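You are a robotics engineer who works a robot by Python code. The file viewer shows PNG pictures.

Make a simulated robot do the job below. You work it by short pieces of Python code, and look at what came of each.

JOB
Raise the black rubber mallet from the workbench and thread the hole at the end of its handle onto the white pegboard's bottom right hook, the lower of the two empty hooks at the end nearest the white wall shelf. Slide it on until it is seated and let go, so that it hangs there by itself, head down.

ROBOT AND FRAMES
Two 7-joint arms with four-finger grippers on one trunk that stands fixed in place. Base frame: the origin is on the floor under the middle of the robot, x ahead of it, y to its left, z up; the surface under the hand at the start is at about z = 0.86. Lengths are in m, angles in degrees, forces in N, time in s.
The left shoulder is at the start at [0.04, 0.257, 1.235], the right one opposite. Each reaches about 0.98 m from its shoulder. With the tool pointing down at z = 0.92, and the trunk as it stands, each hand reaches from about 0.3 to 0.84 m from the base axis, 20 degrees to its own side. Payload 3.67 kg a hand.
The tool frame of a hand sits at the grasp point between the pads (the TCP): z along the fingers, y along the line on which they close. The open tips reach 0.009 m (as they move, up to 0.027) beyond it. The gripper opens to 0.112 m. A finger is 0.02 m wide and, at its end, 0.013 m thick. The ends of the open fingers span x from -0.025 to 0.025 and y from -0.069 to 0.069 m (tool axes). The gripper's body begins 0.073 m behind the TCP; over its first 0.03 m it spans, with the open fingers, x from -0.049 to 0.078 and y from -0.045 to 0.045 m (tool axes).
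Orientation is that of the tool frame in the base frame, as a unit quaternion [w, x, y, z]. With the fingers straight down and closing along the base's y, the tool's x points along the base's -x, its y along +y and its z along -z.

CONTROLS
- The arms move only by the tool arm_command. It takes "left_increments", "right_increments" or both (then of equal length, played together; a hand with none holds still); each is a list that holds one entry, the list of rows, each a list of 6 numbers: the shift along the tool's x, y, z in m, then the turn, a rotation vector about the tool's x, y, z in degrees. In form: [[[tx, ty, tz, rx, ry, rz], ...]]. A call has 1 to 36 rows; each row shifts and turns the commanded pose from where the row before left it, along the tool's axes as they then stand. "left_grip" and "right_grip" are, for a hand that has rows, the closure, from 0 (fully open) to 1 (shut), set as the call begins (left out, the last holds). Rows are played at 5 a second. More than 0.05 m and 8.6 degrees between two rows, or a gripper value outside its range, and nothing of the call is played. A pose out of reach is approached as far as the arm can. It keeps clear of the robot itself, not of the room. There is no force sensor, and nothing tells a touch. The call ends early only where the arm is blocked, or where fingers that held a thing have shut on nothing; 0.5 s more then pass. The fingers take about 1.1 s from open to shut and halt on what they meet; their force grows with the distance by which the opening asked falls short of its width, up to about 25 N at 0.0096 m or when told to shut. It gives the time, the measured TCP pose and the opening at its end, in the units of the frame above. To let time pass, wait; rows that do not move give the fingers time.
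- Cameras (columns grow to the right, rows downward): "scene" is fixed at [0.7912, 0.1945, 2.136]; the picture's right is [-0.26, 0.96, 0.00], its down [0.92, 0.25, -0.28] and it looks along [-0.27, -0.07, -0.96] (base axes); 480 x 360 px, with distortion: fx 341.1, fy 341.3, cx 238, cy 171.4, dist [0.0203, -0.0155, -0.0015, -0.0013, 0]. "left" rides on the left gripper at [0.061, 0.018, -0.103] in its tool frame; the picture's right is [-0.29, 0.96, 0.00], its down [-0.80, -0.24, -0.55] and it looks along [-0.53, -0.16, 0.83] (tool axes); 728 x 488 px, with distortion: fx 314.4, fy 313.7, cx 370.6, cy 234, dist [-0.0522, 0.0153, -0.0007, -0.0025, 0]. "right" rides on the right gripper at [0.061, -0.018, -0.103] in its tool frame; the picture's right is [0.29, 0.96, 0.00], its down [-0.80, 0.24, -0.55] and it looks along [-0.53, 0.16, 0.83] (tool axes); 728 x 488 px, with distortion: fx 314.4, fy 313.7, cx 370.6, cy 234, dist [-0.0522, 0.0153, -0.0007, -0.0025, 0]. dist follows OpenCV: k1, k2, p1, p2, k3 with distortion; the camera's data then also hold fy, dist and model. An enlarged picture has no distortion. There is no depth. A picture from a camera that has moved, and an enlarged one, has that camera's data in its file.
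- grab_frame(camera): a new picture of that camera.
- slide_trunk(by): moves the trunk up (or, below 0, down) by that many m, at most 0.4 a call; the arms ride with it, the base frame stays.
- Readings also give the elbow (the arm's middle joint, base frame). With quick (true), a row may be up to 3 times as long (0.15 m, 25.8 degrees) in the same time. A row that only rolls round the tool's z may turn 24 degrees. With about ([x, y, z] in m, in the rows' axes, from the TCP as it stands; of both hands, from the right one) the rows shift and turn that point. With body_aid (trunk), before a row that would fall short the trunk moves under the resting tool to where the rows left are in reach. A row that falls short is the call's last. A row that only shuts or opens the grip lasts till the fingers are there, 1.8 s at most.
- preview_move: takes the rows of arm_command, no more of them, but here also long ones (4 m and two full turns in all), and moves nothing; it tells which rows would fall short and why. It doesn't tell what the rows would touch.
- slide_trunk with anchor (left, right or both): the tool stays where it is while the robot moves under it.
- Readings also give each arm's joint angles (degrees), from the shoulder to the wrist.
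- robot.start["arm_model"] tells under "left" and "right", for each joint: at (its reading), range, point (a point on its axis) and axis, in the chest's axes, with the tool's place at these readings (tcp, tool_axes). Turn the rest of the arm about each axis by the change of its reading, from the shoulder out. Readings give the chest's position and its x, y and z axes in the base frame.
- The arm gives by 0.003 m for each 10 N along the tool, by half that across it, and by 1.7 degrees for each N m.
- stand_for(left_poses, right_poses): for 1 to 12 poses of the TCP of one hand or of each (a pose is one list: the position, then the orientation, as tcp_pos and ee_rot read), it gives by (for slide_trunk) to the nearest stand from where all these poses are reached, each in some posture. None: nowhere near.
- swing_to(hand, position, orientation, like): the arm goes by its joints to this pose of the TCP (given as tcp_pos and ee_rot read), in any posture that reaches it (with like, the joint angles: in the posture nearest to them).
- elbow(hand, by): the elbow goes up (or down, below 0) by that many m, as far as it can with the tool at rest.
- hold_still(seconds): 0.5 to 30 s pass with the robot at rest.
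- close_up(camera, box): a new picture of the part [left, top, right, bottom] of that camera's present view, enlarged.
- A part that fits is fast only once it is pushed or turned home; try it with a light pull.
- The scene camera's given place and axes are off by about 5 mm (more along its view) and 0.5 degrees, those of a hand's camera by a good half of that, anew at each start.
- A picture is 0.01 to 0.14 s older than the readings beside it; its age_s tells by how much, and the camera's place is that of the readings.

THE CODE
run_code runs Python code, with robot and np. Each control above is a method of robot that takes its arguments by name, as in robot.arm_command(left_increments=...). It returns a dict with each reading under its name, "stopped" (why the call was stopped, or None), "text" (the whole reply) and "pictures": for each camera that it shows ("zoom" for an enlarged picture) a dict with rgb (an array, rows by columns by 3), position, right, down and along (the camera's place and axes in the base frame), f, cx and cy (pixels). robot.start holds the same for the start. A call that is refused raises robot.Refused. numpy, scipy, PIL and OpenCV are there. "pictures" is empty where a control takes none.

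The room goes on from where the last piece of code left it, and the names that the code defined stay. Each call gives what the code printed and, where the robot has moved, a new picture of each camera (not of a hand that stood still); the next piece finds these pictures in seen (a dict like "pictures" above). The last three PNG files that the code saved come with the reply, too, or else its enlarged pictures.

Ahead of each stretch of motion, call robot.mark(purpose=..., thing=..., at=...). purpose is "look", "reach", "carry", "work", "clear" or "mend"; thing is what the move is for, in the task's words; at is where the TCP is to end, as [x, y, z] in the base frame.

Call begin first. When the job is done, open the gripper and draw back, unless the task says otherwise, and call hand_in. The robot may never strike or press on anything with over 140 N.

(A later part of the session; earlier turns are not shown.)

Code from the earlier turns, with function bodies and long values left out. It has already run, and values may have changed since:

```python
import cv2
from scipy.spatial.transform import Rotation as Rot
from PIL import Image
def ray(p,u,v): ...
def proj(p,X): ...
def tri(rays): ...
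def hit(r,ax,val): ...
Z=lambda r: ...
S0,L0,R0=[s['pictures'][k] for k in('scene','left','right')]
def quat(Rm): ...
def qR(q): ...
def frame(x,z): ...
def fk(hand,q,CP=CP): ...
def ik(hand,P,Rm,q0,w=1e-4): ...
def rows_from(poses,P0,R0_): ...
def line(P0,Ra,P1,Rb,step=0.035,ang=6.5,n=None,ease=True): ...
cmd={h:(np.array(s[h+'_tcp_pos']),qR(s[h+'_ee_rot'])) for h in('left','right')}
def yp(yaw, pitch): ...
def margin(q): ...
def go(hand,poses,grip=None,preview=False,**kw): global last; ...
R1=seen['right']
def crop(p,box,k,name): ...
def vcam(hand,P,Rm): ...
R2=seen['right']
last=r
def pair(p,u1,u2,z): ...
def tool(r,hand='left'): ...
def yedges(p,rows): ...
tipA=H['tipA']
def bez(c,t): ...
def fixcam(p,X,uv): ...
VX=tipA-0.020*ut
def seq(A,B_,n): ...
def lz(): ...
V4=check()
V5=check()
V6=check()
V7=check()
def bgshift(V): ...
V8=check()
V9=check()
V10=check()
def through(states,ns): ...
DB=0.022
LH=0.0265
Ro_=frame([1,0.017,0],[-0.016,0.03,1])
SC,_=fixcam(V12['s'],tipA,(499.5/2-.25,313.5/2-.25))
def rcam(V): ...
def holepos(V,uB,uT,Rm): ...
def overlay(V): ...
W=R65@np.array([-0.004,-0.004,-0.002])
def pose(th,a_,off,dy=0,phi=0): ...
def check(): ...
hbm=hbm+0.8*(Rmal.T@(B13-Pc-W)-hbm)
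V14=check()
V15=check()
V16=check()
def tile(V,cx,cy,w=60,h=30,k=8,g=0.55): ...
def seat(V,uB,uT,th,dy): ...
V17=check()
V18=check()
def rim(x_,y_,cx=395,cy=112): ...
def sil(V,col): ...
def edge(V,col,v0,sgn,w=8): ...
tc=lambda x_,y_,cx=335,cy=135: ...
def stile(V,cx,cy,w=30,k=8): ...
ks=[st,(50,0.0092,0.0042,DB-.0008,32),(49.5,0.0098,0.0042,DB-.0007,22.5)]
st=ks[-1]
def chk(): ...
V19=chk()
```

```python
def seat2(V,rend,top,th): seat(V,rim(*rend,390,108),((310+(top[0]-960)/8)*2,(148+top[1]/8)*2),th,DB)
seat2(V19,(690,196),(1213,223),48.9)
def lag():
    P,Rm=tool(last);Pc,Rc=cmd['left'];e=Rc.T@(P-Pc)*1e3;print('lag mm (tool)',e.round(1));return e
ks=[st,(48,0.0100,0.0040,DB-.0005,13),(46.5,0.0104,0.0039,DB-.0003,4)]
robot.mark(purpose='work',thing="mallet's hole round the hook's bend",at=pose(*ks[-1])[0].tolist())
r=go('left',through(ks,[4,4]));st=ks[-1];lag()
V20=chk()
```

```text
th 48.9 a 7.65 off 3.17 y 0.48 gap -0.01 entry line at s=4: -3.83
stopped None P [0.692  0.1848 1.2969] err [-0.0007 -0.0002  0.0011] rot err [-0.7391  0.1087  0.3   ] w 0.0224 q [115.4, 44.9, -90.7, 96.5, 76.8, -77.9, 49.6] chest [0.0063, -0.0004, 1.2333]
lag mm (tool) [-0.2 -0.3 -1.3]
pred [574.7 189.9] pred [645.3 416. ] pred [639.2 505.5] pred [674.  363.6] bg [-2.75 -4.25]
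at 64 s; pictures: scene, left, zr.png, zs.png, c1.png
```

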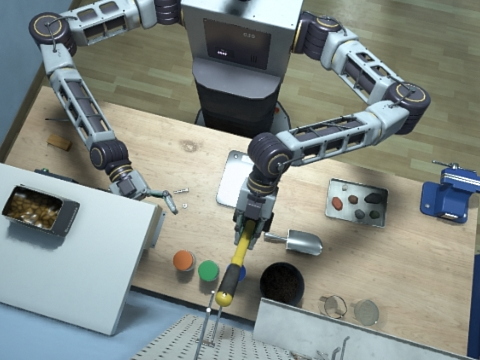

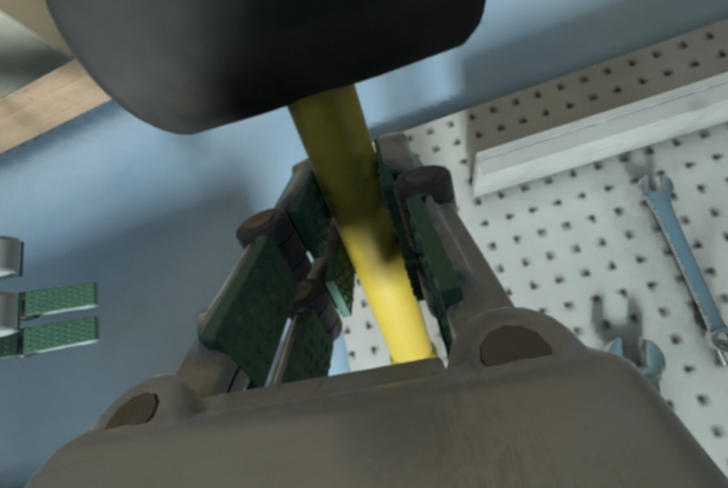

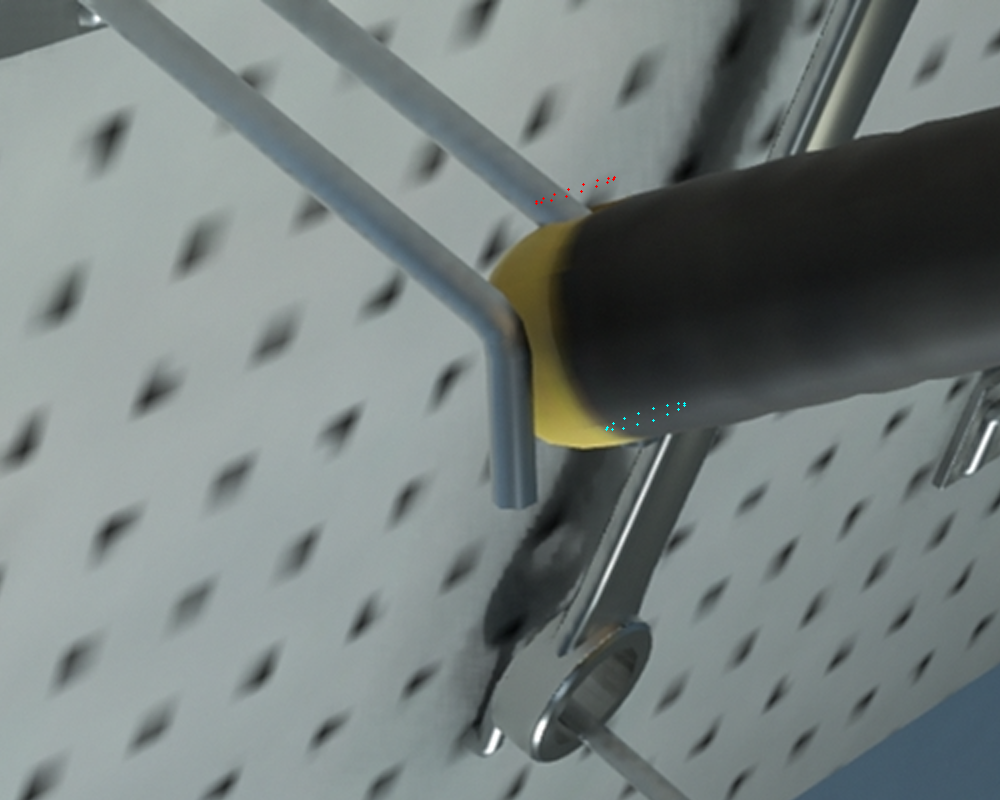

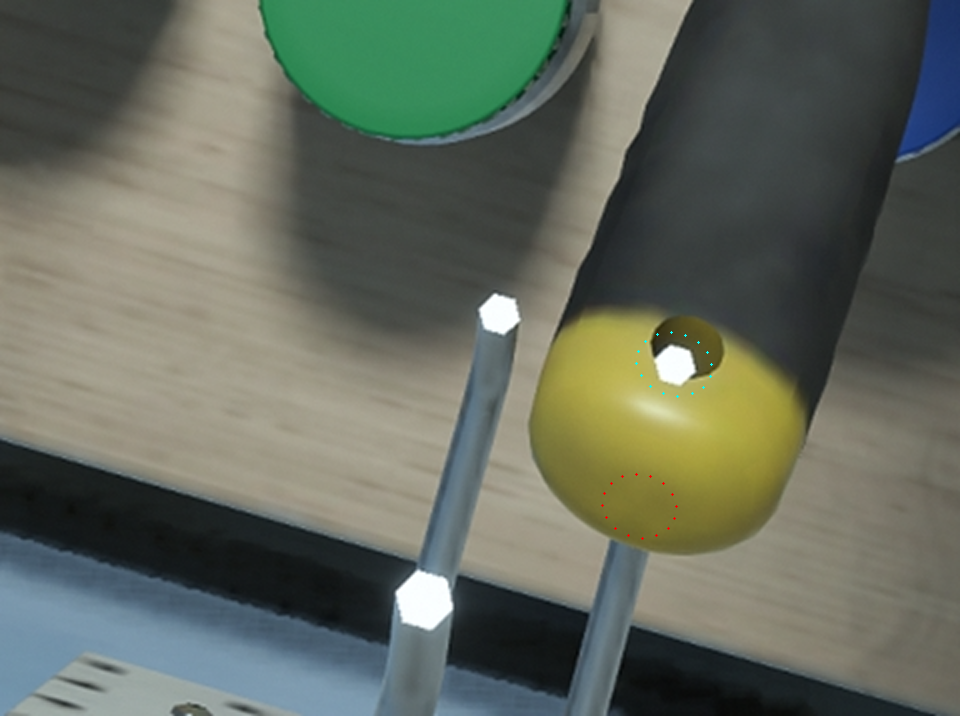

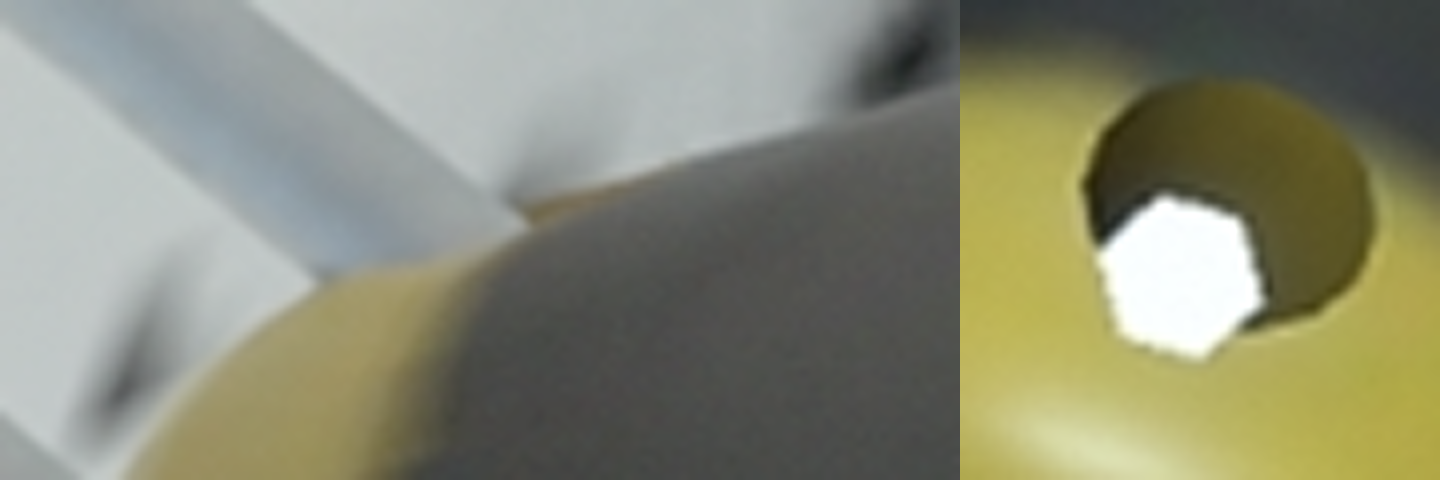

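```python
seat(V20,tc(525,212,390,108),((310+271/8)*2,(148+204/8)*2),46.2,DB)
ks=[st,(45.3,0.0104,0.0038,DB-.0003,14),(44.2,0.0108,0.0038,DB-.0008,45)]
robot.mark(purpose='work',thing="mallet's hole round the hook's bend",at=pose(*ks[-1])[0].tolist())
r=go('left',through(ks,[4,10]));st=ks[-1];lag()
V21=chk()
```

```text
th 46.2 a 7.80 off 3.29 y 0.80 gap 0.15 entry line at s=4: -3.37
stopped None P [0.7358 0.3102 1.3285] err [-0.0012 -0.0005 -0.0012] rot err [ 0.6963  0.19   -0.0105] w 0.0224 q [116.1, 51.0, -90.3, 84.9, 80.9, -74.6, -9.2] chest [0.0067, 0.0006, 1.2353]
lag mm (tool) [ 0.9 -1.5  0. ]
pred [564.1 195. ] pred [641.8 419.7] pred [634.4 507.8] pred [671.  359.1] bg [-5.25 -1.5 ]
at 67 s; pictures: scene, left, zr.png, zs.png, c1.png
```

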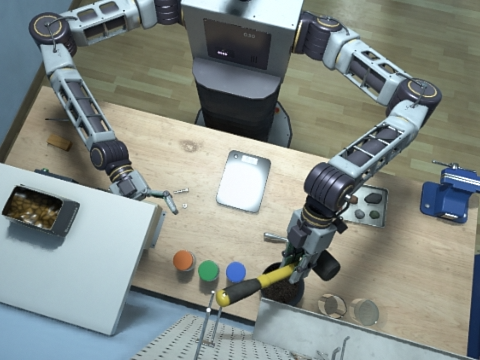

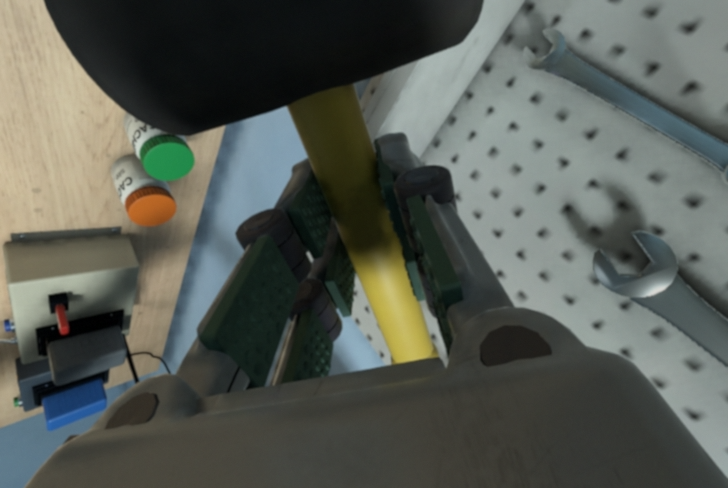

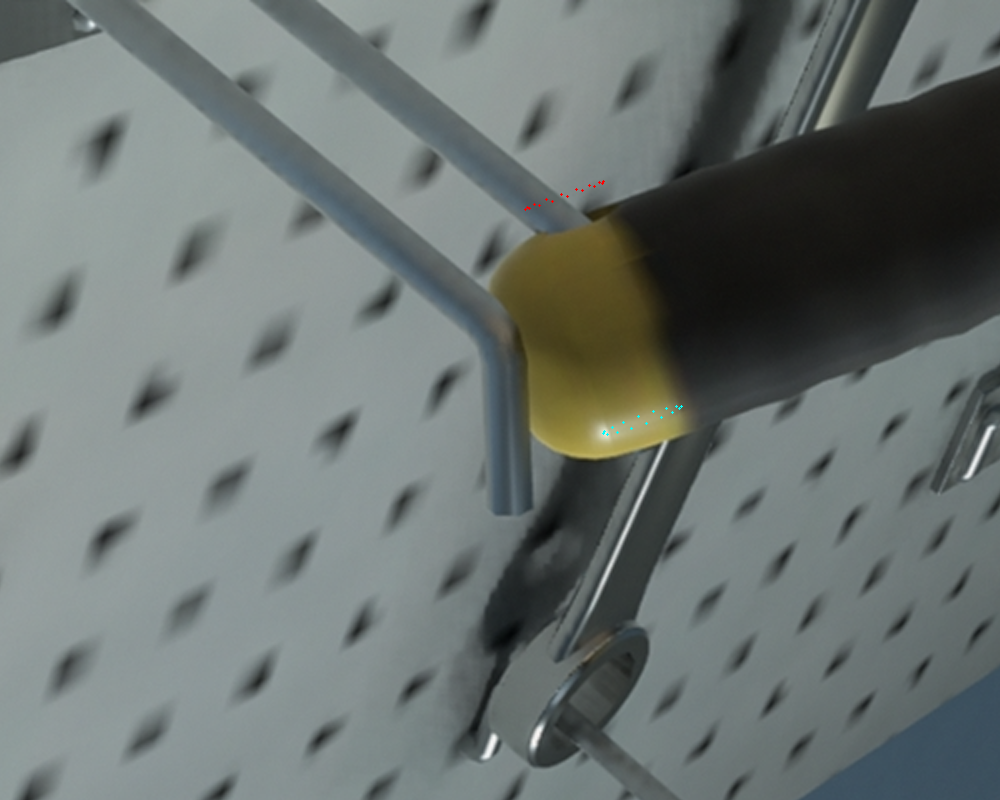

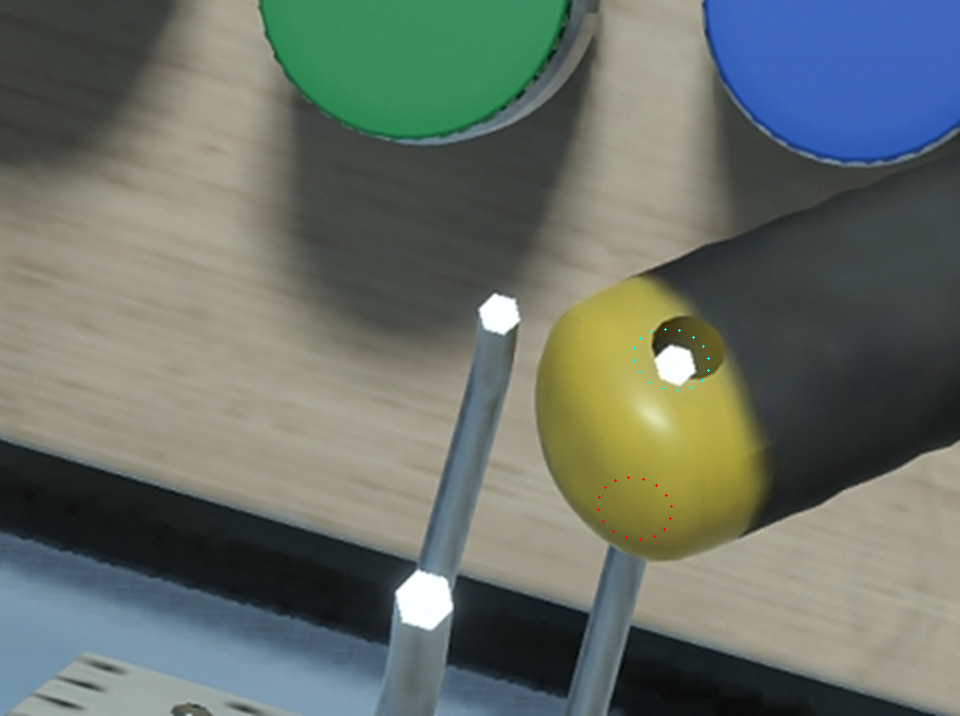

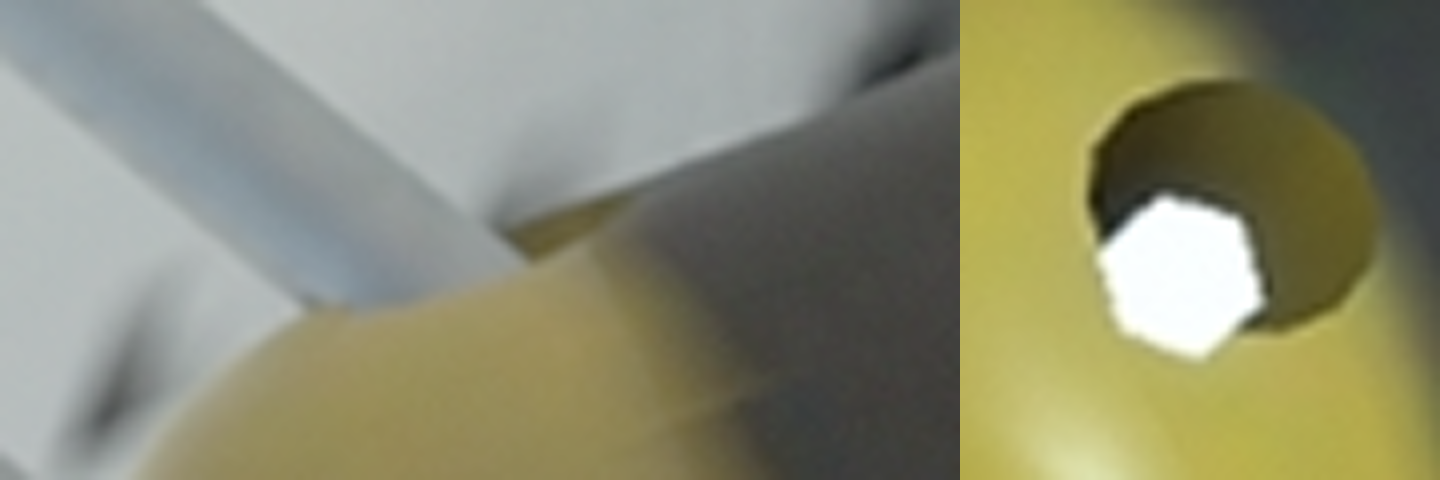

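```python
for th in(43.5,44.5,45.5): seat(V21,tc(495,246,390,108),((310+276/8)*2,(148+206/8)*2),th,DB)
def axis_est(V,r,B):
    P,Rm=tool(r);Rm=Rm@Ro_;v0=Rm@hbm;v1=B-P-W
    rv=np.cross(v0,v1)/(v0@v0);R=Rot.from_rotvec(rv).as_matrix()@Rm;z=R[:,2]
    print('theta %.1f skew %.1f  len diff %.1f'%(np.degrees(np.arctan2(-z[2],z[0])),np.degrees(np.arcsin(z[1])),1e3*(np.linalg.norm(v1)-np.linalg.norm(v0))))
axis_est(V21,last,VX+[0,DB+.0008,0]-yp(0,44)@np.array([.0032,0,-.008]))
Image.fromarray(np.concatenate([np.concatenate([V14['l']['rgb'],V19['l']['rgb']],1),np.concatenate([V20['l']['rgb'],V21['l']['rgb']],1)],0)).save('c3.png')
Image.fromarray(robot.grab_frame(camera='right')['pictures']['right']['rgb']).save('c2.png')
```

```text
th 43.5 a 7.85 off 3.98 y 1.11 gap -0.41 entry line at s=4: -2.27
th 44.5 a 7.71 off 3.89 y 1.03 gap -0.11 entry line at s=4: -2.39
th 45.5 a 7.57 off 3.80 y 0.96 gap 0.19 entry line at s=4: -2.52
theta 44.1 skew -1.0  len diff -0.9
at 67 s; pictures: c3.png, c2.png
```

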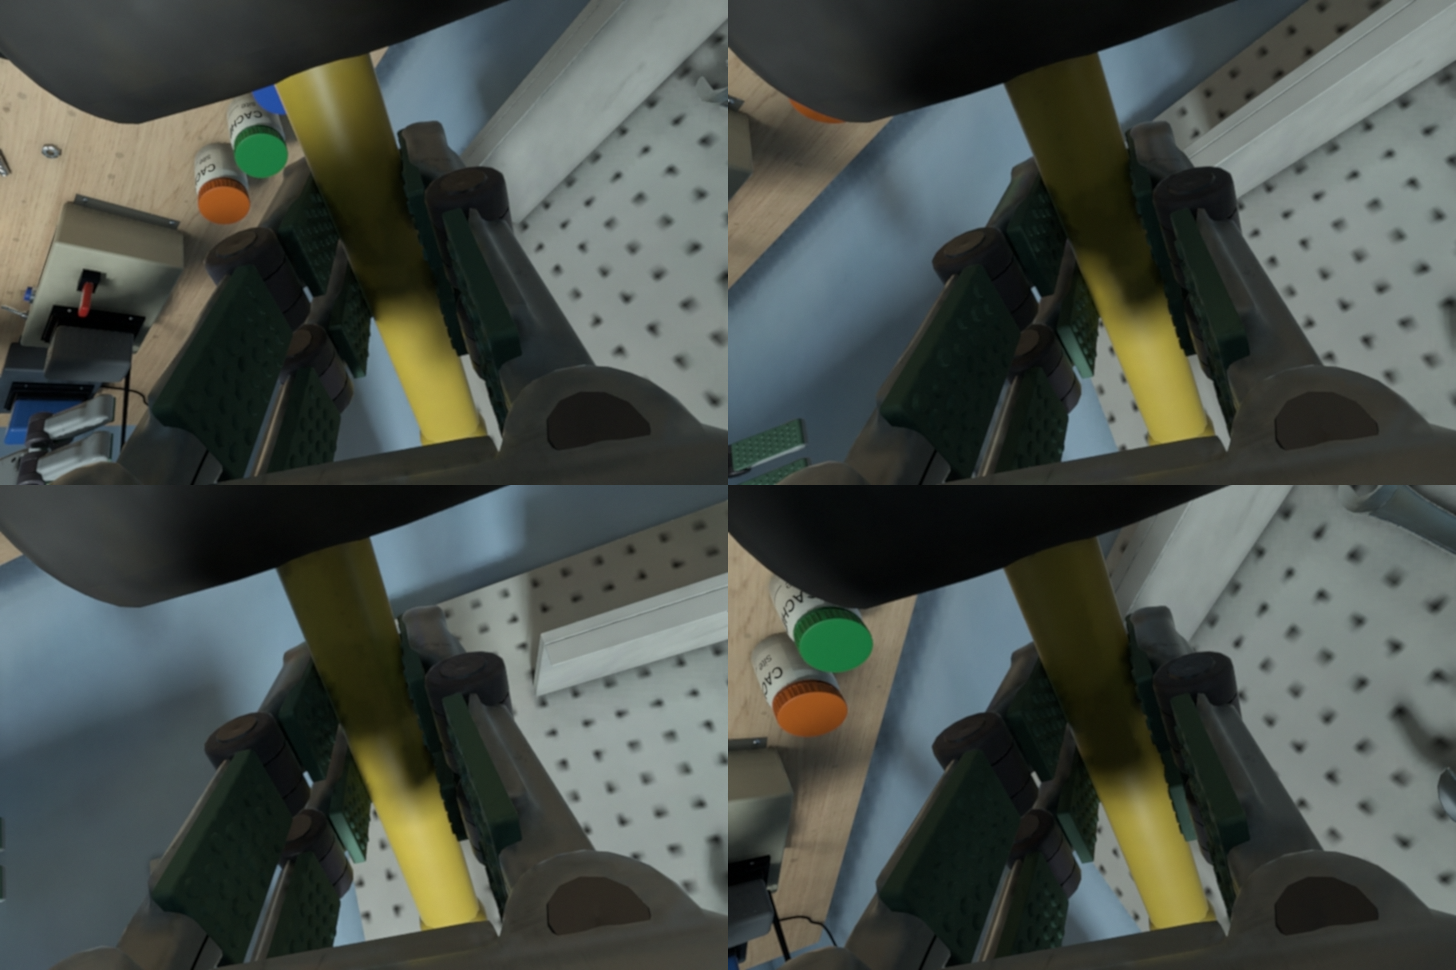

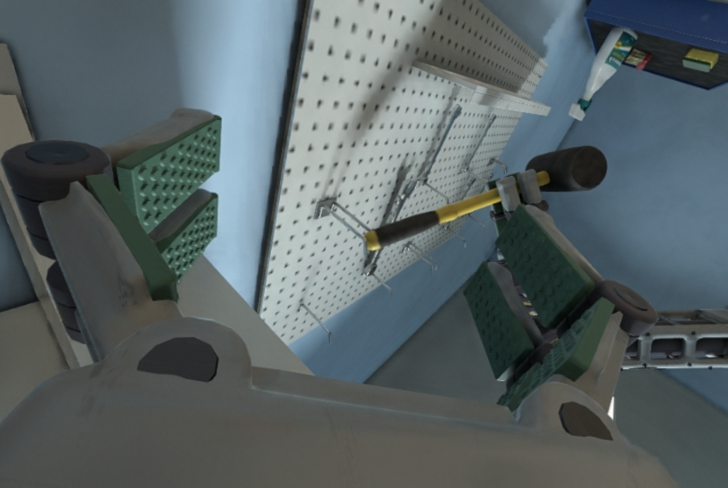

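```python
def topcen(V,u0):
    im=V['s']['rgb'].astype(float);k=4;x0,y0=int(u0[0]/2)-30,int(u0[1]/2)-30
    g=cv2.resize(im[y0:y0+60,x0:x0+60].mean(2),None,fx=k,fy=k,interpolation=cv2.INTER_CUBIC);c0=np.array([(u0[0]/2-x0)*k,(u0[1]/2-y0)*k])
    pts=[]
    for an in np.radians(np.arange(-205,35,6)):
        rr=np.arange(48,88,0.5);xy=c0+rr[:,None]*[np.cos(an),np.sin(an)]
        pr=cv2.remap(g.astype(np.float32),xy[:,:1].astype(np.float32),xy[:,1:].astype(np.float32),cv2.INTER_LINEAR)[:,0]
        i=np.argmax(np.gradient(cv2.GaussianBlur(pr[:,None],(0,0),3)[:,0]));pts.append(xy[i])
    return (np.array(pts)+.5)/k-.5+[x0,y0]
def seat3(V,uT,th,phi,dy,skew=0,nm=''):
    Rw=yp(0,th);R=Rw@Rot.from_euler('x',-skew,degrees=True).as_matrix()@Rot.from_euler('z',phi,degrees=True).as_matrix()
    rc=rcam(V);o2,d2=ray(SC,uT[0]/2-.5,uT[1]/2-.5);o2=o2+LH/2*R[:,2]
    C=o2+d2*((VX+[0,dy,0]-Rw@[.003,0,LH/2-V.get('a0',.0075)]-o2)@d2)
    g=cv2.GaussianBlur(V['r']['rgb'].astype(np.float32).mean(2),(0,0),0.8)
    for it in range(2):
        offs=[];ws=[];xs=np.arange(0.007,0.045,0.001)
        for x_ in xs:
            u=proj(rc,[C+R[:,0]*x_,C+R[:,0]*(x_+.001)]);t=u[1]-u[0];t/=np.linalg.norm(t);n=np.array([-t[1],t[0]]);e=[]
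            for sg in(-1,1):
                rr=np.arange(46,76,0.25);xy=(u[0]+sg*rr[:,None]*n).astype(np.float32);pr=cv2.remap(g,xy[:,:1],xy[:,1:],cv2.INTER_CUBIC)[:,0];e.append(sg*rr[np.argmax(np.gradient(pr))])
            offs.append(np.mean(e));ws.append(e[1]-e[0])
        o_=np.median(offs);du=(proj(rc,C+d2*.001)-proj(rc,C))[0]@n;C=C+d2*.001*o_/du
    loc=Rw.T@(VX+[0,dy,0]-C)*1e3;a_=LH*500-loc[2];al=np.radians(th-3);be=np.radians(65-th)
    print(nm,'th %.1f phi %.0f a %.2f off %.2f y %.2f | entry(3) %.2f exit(23.5) %.2f | spread %.1f slope %.2f'%(th,phi,a_,loc[0],-loc[1],loc[0]-2.25/np.cos(al)-(a_-3)*np.tan(al),loc[0]-2.25/np.cos(be)-(23.5-a_)*np.tan(be),np.median(np.abs(np.array(offs)-o_)),np.median(offs[-12:])-np.median(offs[:12])))
for a_ in[(V4,(511.5,296.5),55,0,0,0,'4'),(V5,(499,295),51.4,0,0,0,'5'),(V6,(505.5,294),47.2,0,0,0,'6'),(V7,(506,290),43.9,0,0,0,'7'),(V8,(505.5,293.5),46.2,0,0,0,'8'),(V9,(503,301),50,0,0,0,'9'),(V10,(504,302),50.3,0,0,0,'10'),
 (V15,(690.5,346.5),52,38,DB,0,'15'),(V16,(689,353.7),49.9,38,DB,0,'16'),(V17,(687.5,354),50.8,36,DB,0,'17'),(V18,(681,351.3),52,40,DB,0,'18'),(V19,(683.2,351.8),48.9,22.5,DB,0,'19'),(V20,(687.7,347),46.2,4,DB,0,'20'),(V21,(689,347.5),44.1,45,DB,0,'21')]: seat3(*a_)
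```

```text
4 th 55.0 phi 0 a 3.71 off 2.70 y 0.88 | entry(3) -1.86 exit(23.5) -3.07 | spread 1.0 slope 2.44
5 th 51.4 phi 0 a 6.20 off 2.82 y -0.76 | entry(3) -4.18 exit(23.5) -3.68 | spread 1.1 slope 0.31
6 th 47.2 phi 0 a 7.35 off 3.17 y -0.11 | entry(3) -4.21 exit(23.5) -4.38 | spread 1.8 slope 1.00
7 th 43.9 phi 0 a 7.91 off 3.33 y -0.23 | entry(3) -3.90 exit(23.5) -5.09 | spread 1.6 slope 0.62
8 th 46.2 phi 0 a 7.86 off 3.05 y -0.16 | entry(3) -4.60 exit(23.5) -4.65 | spread 1.8 slope 0.94
9 th 50.0 phi 0 a 7.40 off 3.14 y -0.15 | entry(3) -4.88 exit(23.5) -3.50 | spread 2.6 slope -0.25
10 th 50.3 phi 0 a 6.71 off 3.63 y 0.05 | entry(3) -3.71 exit(23.5) -3.10 | spread 2.3 slope -0.56
15 th 52.0 phi 38 a 5.79 off 2.30 y 1.11 | entry(3) -4.34 exit(23.5) -4.10 | spread 0.7 slope 4.69
16 th 49.9 phi 38 a 6.88 off 3.36 y 1.15 | entry(3) -4.08 exit(23.5) -3.46 | spread 0.4 slope 0.75
17 th 50.8 phi 36 a 6.78 off 3.18 y 0.99 | entry(3) -4.34 exit(23.5) -3.37 | spread 1.4 slope 3.19
18 th 52.0 phi 40 a 5.46 off 3.52 y 0.18 | entry(3) -2.73 exit(23.5) -2.95 | spread 0.4 slope 1.00
19 th 48.9 phi 22 a 7.62 off 3.15 y 0.40 | entry(3) -4.86 exit(23.5) -3.77 | spread 0.6 slope 2.38
20 th 46.2 phi 4 a 7.86 off 3.11 y 0.76 | entry(3) -4.54 exit(23.5) -4.59 | spread 0.6 slope 0.00
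21 th 44.1 phi 45 a 8.15 off 3.66 y 0.92 | entry(3) -3.82 exit(23.5) -4.61 | spread 0.8 slope -1.62
at 67 s; pictures: none, as the robot has not moved
```

```python
ks=[st,(45.8,0.0108,0.0046,DB-.0014,47),(45.5,0.0120,0.0052,DB-.0017,51)]
robot.mark(purpose='work',thing="mallet's hole round the hook's bend",at=pose(*ks[-1])[0].tolist())
r=go('left',through(ks,[3,4]));st=ks[-1];lag()
V22=chk()
```

```text
stopped None P [0.7463 0.3255 1.3434] err [-0.0013  0.0018  0.0006] rot err [ 0.4446 -0.3444  0.3195] w 0.0224 q [116.3, 49.3, -89.7, 79.8, 82.3, -75.7, -19.2] chest [0.007, 0.0005, 1.2346]
lag mm (tool) [ 1.7  0.7 -1.4]
pred [544.4 190.1] pred [618.3 415.7] pred [623.5 520.1] pred [658.8 375.4] bg [-7.  -0.5]
at 69 s; pictures: scene, left, zr.png, zs.png, c1.png
```

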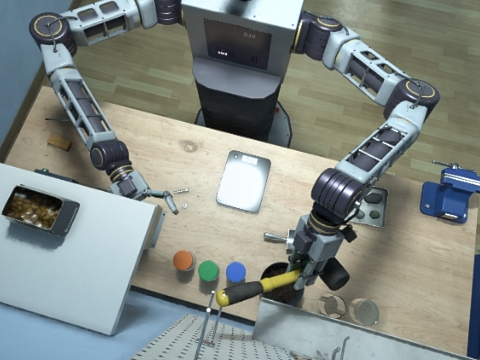

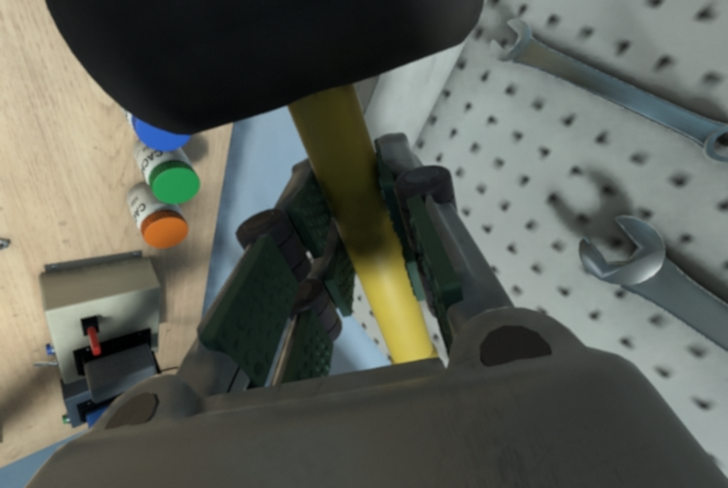

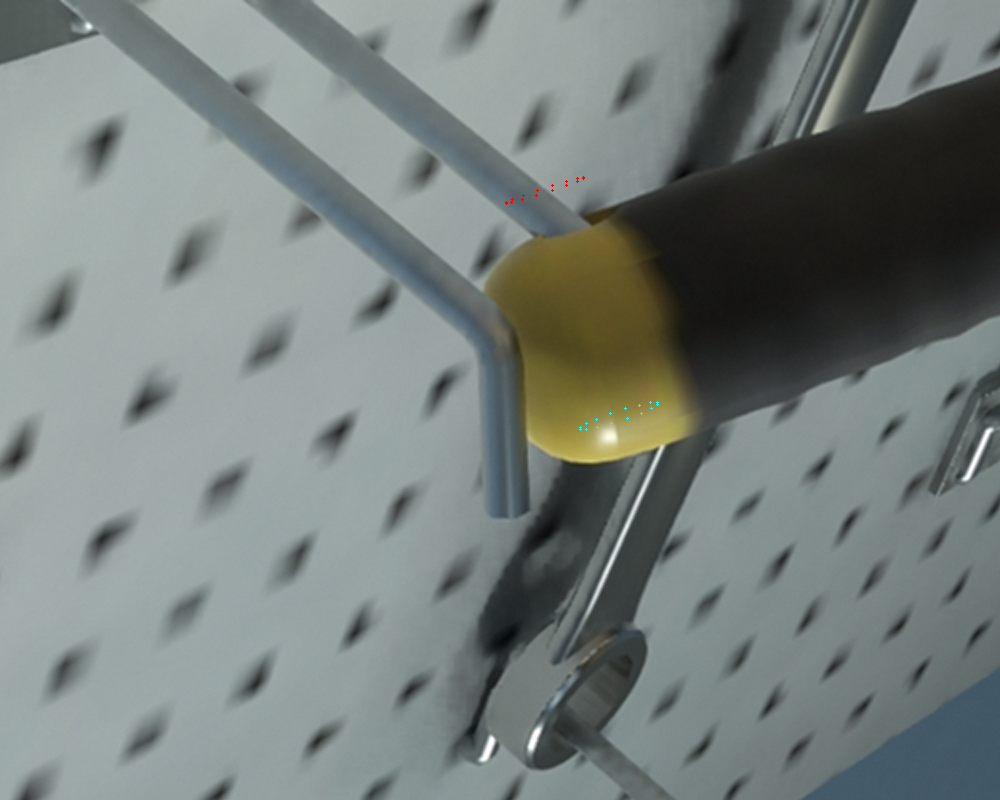

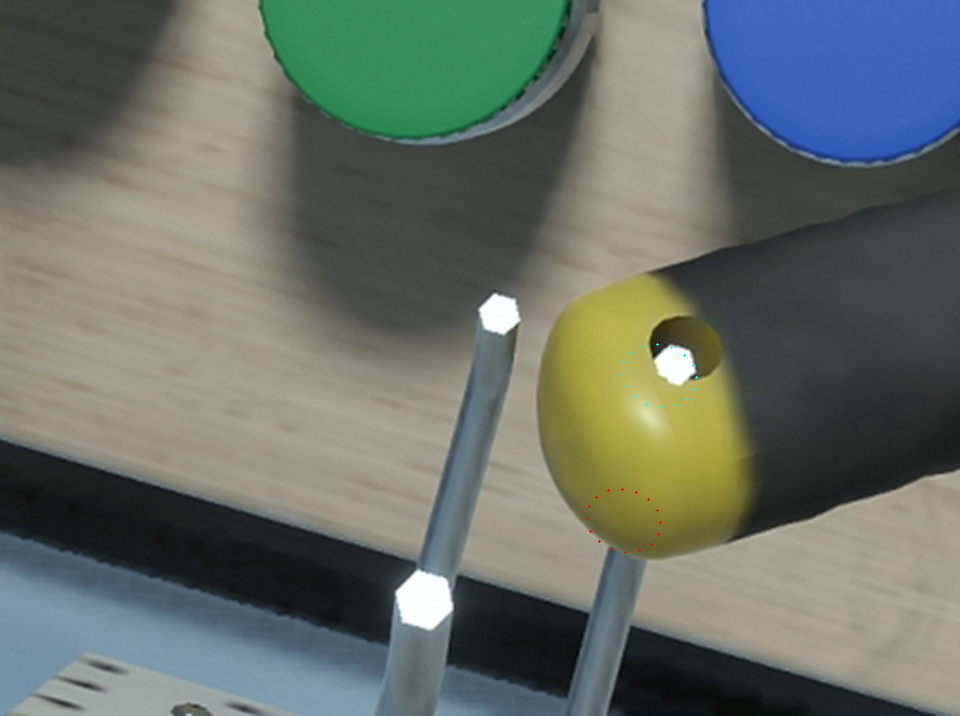

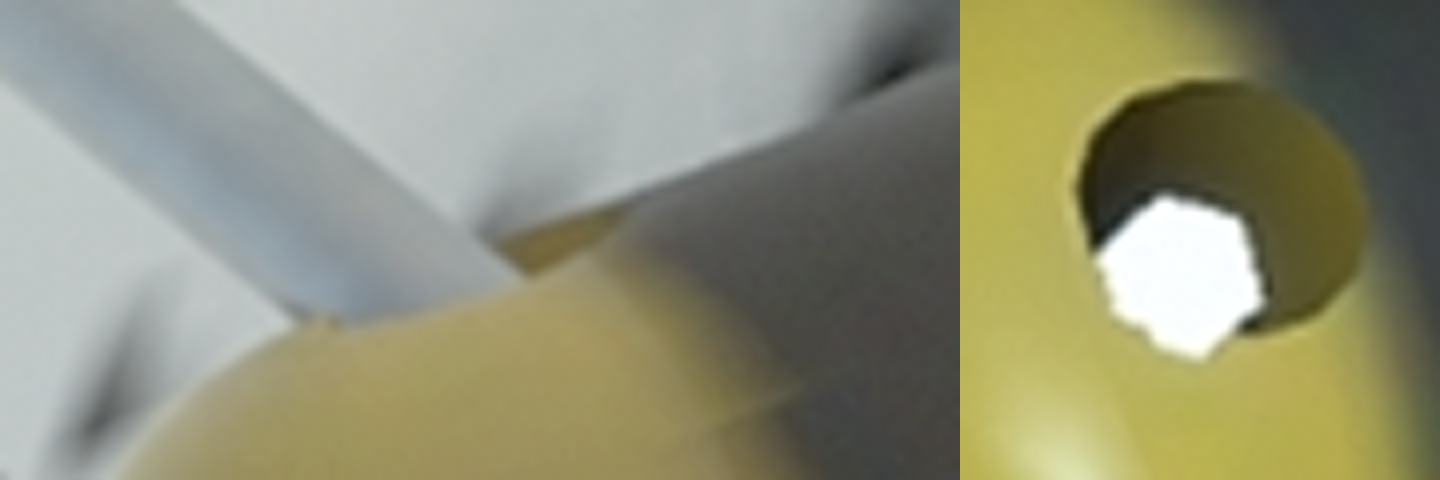

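```python
axis_est(V22,last,VX+[0,DB+.0006,0]-yp(0,45)@np.array([.0038,0,-.0076]))
tT=lambda x_,y_:((310+(x_-960)/8)*2,(148+y_/8)*2)
seat3(V22,tT(1224,208),44.8,51,DB,0,'22')
seat(V22,tc(483,265,390,108),tT(1224,208),44.8,DB)
```

```text
theta 45.3 skew -0.9  len diff -1.2
22 th 44.8 phi 51 a 8.00 off 3.73 y 0.59 | entry(3) -3.76 exit(23.5) -4.37 | spread 1.2 slope -2.38
th 44.8 a 7.48 off 3.98 y 0.80 gap -0.46 entry line at s=4: -2.16
at 69 s; pictures: none, as the robot has not moved
```

```python
ks=[st,(46.3,0.0118,0.0036,DB-.0003,53),(46.3,0.0122,0.0035,DB-.0002,62)]
robot.mark(purpose='work',thing="mallet's hole round the hook's bend",at=pose(*ks[-1])[0].tolist())
r=go('left',through(ks,[2,5]));st=ks[-1];lag()
V23=chk()
```

```text
stopped None P [0.767  0.346  1.3629] err [-0.001  -0.0004 -0.0014] rot err [ 0.0767 -0.2727 -0.0437] w 0.0224 q [117.8, 45.7, -90.4, 70.5, 84.3, -76.6, -35.5] chest [0.0077, 0.0018, 1.2349]
lag mm (tool) [ 0.5 -1.7  0.4]
pred [569.8 182.3] pred [641.1 408.5] pred [638.4 512.7] pred [673.2 370.7] bg [-4.25  0.  ]
at 70 s; pictures: scene, left, zr.png, zs.png, c1.png
```

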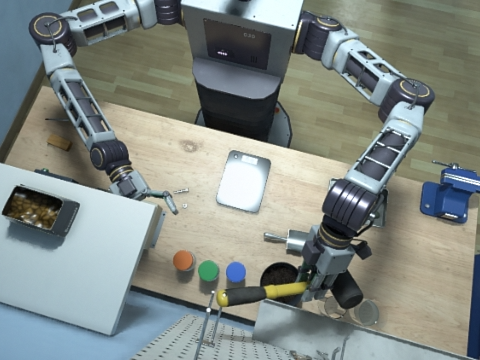

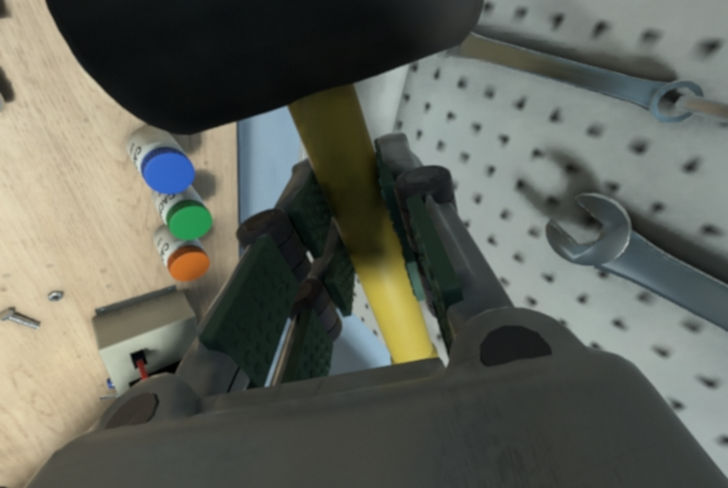

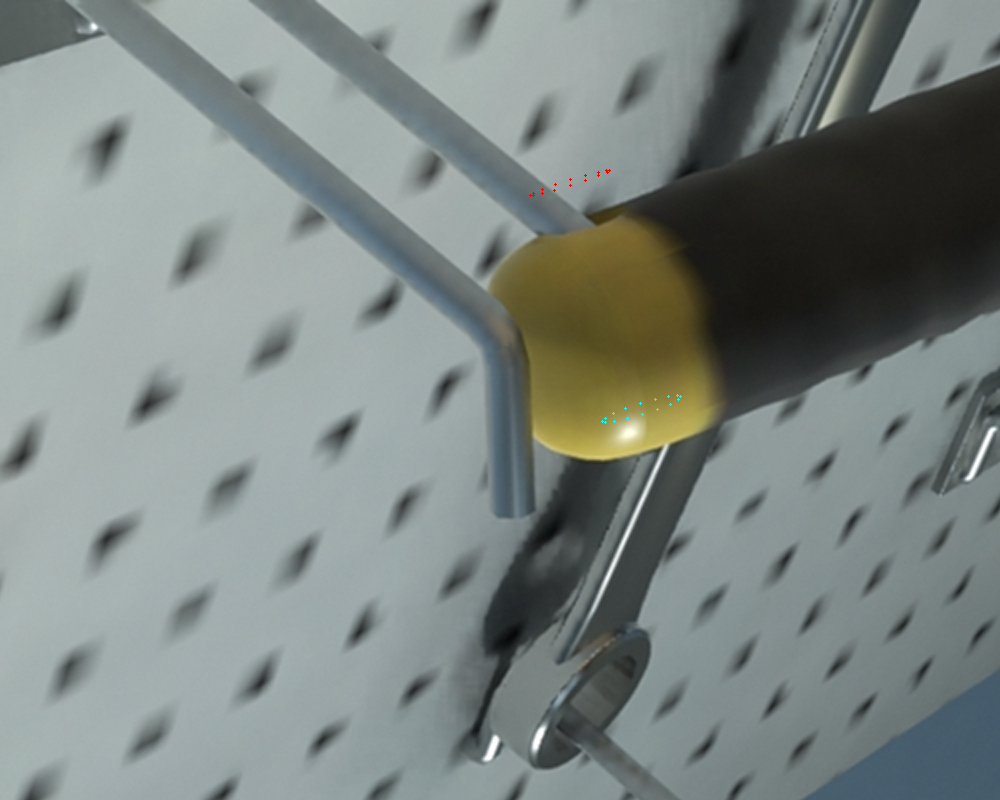

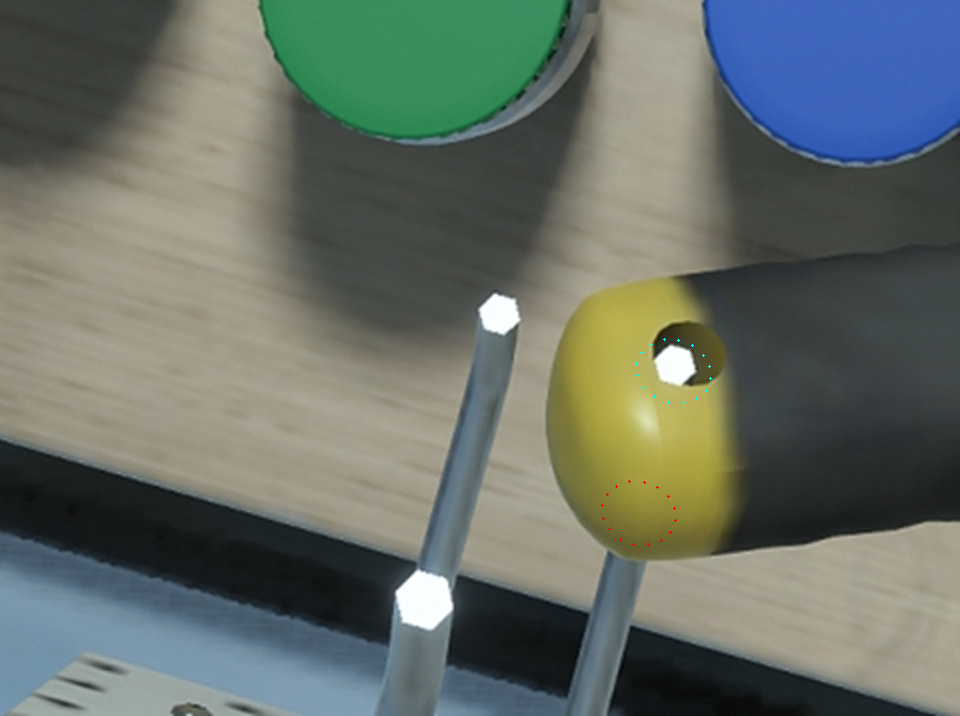

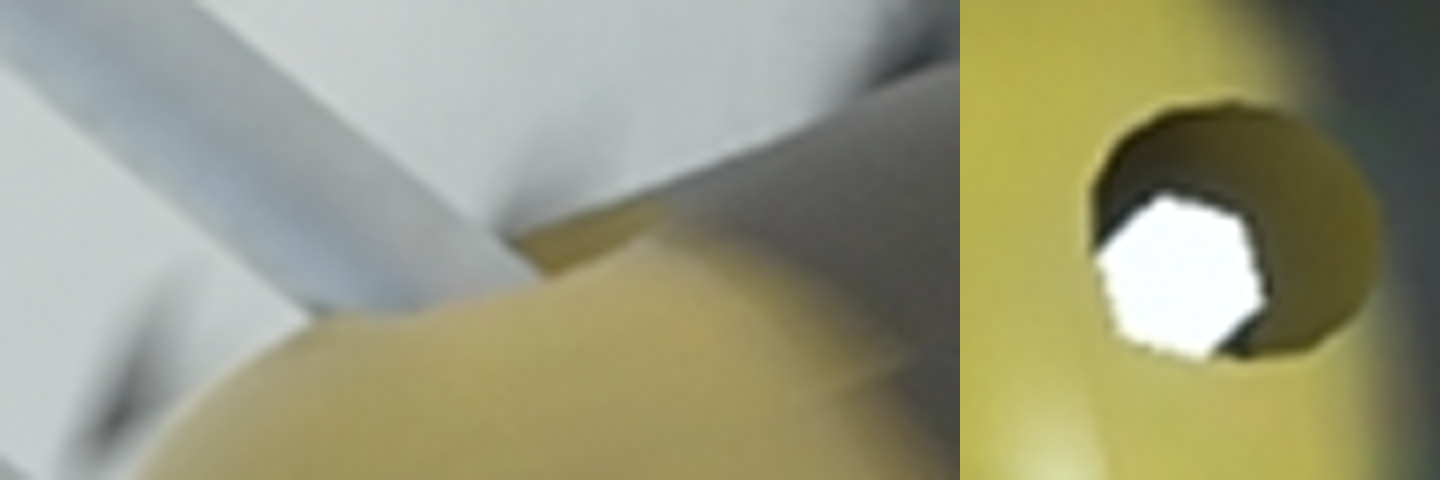

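```python
axis_est(V23,last,VX+[0,DB+.001,0]-yp(0,45)@np.array([.004,0,-.008]))
seat3(V23,tT(1238,231),45.7,62,DB,-1,'23')
seat(V23,tc(515,258,390,108),tT(1238,231),45.7,DB)
L5=seen['left']
print('small wrench hook',tri([ray(L5,676,102),ray(R1,480,244)]))
print('pegboard shelf corner',tri([ray(R1,448,146),ray(R2,413,66)]),tri([ray(S0,261,298),ray(R2,475,86)]))
```

```text
theta 45.7 skew -1.2  len diff -0.7
23 th 45.7 phi 62 a 7.74 off 4.29 y 0.96 | entry(3) -3.15 exit(23.5) -3.61 | spread 0.8 slope -0.62
th 45.7 a 7.61 off 4.17 y 1.40 gap -0.51 entry line at s=4: -2.22
small wrench hook (array([0.9257, 0.4116, 1.4162]), [0.0017776631242544107, 0.0017776631242542563])
pegboard shelf corner (array([0.9293, 0.2618, 1.2278]), [0.0034998053073858754, 0.003499805307385879]) (array([0.8353, 0.2668, 1.2221]), [7.732240329505915e-05, 7.732240329497568e-05])
at 70 s; pictures: none, as the robot has not moved
```

```python
ht=Ro_@hbm+np.array([0,0,-0.0025]);Ro_=frame([1,0.01,0],[-0.03,0,1]);hbm=Ro_.T@ht
s0=(47.5,0.009,0.0034,DB,55)
ks=[s0,(46.3,0.0088,0.0032,DB,25),(44.8,0.009,0.0032,DB,14),(44.6,0.009,0.0032,DB,-8)]
ps=line(*cmd['left'],*pose(*s0),n=3,ease=False)+through(ks,[7,3,7])
robot.mark(purpose='work',thing="mallet's hole round the hook's bend",at=ps[-1][0].tolist())
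r=go('left',ps);st=ks[-1];lag()
V24=chk()
```

```text
stopped None P [0.6957 0.1439 1.2952] err [-0.001  -0.0012  0.0021] rot err [-1.0516  0.5552  0.2214] w 0.0224 q [114.8, 39.1, -90.6, 94.6, 74.1, -79.6, 65.6] chest [0.0067, -0.0005, 1.2337]
lag mm (tool) [-0.6 -1.3 -2.2]
pred [589.  204.1] pred [665.4 428.8] pred [644.3 495.6] pred [680.8 347.8] bg [ 0.25 -3.  ]
at 75 s; pictures: scene, left, zr.png, zs.png, c1.png
```

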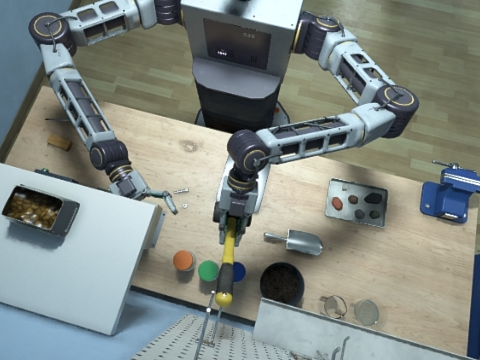

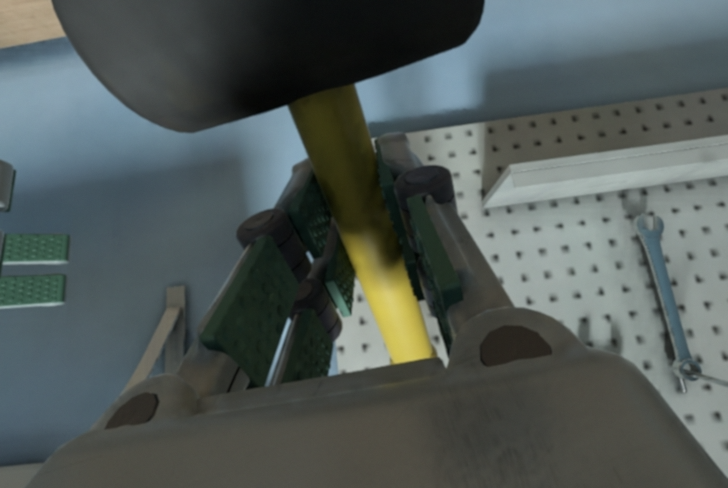

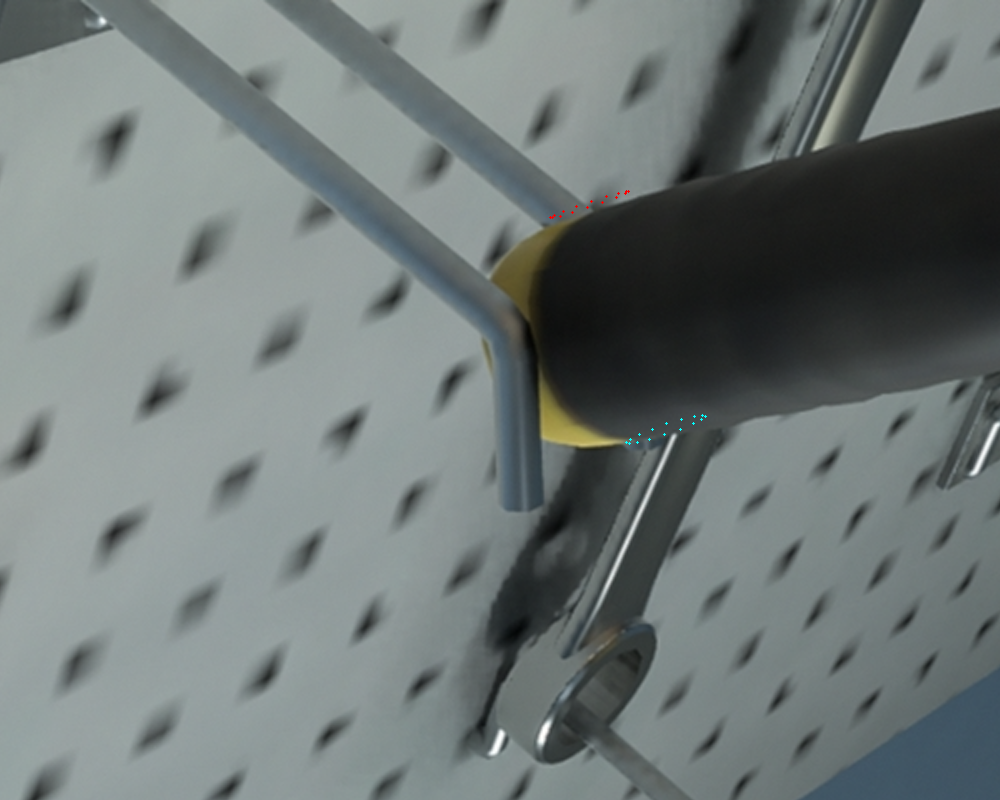

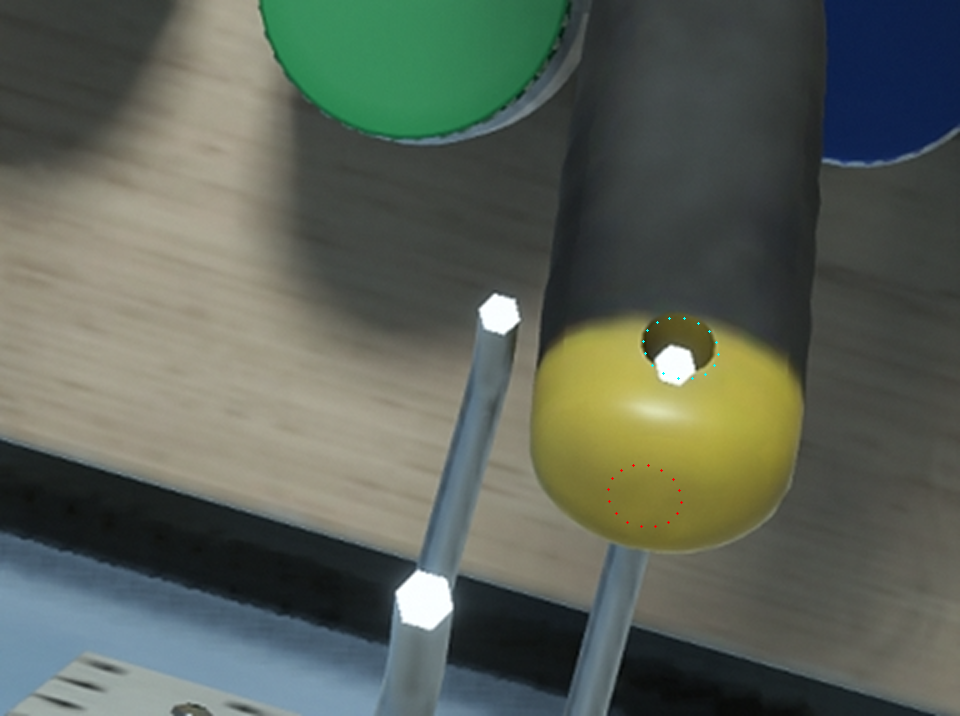

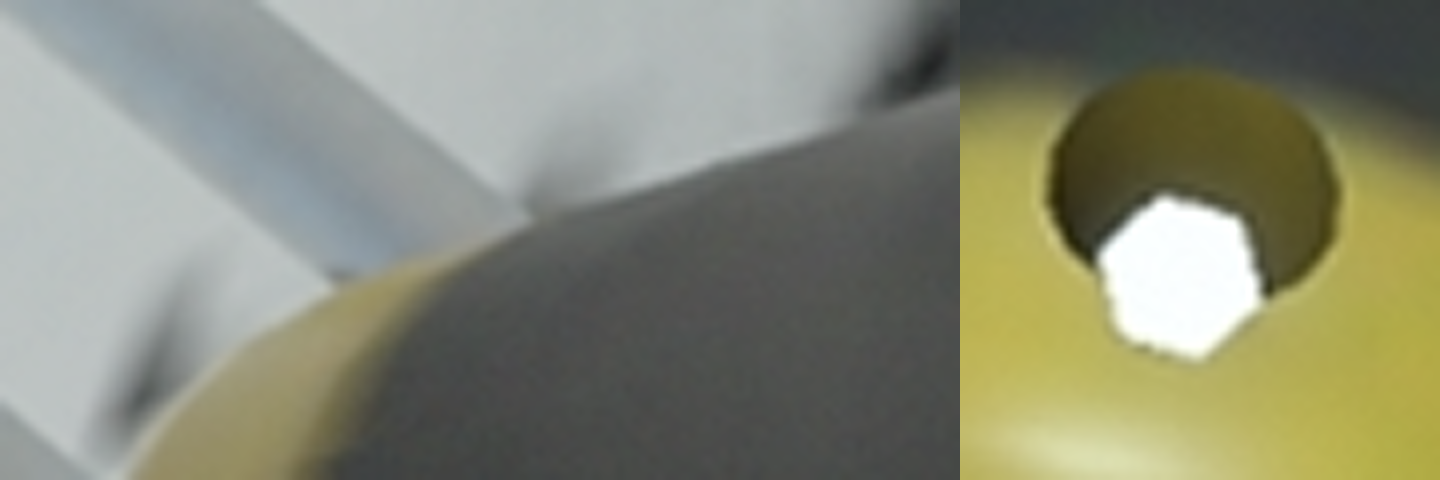

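```python
def report(V,top,a0=0.008):
    P,Rm=tool(last);Rm=Rm@Ro_;B=VX+[0,DB,0]-yp(0,st[0]+1)@np.array([.0032,0,-a0]);v0=Rm@hbm;v1=B-P-W
    z=(Rot.from_rotvec(np.cross(v0,v1)/(v0@v0)).as_matrix()@Rm)[:,2];th=np.degrees(np.arctan2(-z[2],z[0]));V['a0']=a0
    seat3(V,top,th,st[4],DB,0,'');return th
report(V24,tT(1195,192))
ks=[st,(43.3,0.0095,0.0032,DB,2),(43.1,0.0098,0.0032,DB,24),(43,0.0098,0.0032,DB,-8)]
robot.mark(purpose='work',thing="mallet's hole round the hook's bend",at=pose(*ks[-1])[0].tolist())
r=go('left',through(ks,[3,5,8]));st=ks[-1];lag()
V25=chk()
```

```text
th 45.1 phi -8 a 8.47 off 2.91 y -0.39 | entry(3) -5.08 exit(23.5) -4.91 | spread 0.9 slope -2.00
stopped None P [0.7009 0.1478 1.2883] err [ 0.      0.0027 -0.0003] rot err [-1.2123  0.9068  0.4866] w 0.0224 q [114.4, 39.5, -91.1, 95.2, 72.7, -78.4, 65.7] chest [0.0068, -0.0001, 1.2341]
lag mm (tool) [-0.2  2.7  0.2]
pred [582.7 202.1] pred [664.  425.5] pred [642.8 501.2] pred [680.6 348.9] bg [-1.   -1.25]
at 78 s; pictures: scene, left, zr.png, zs.png, c1.png
```

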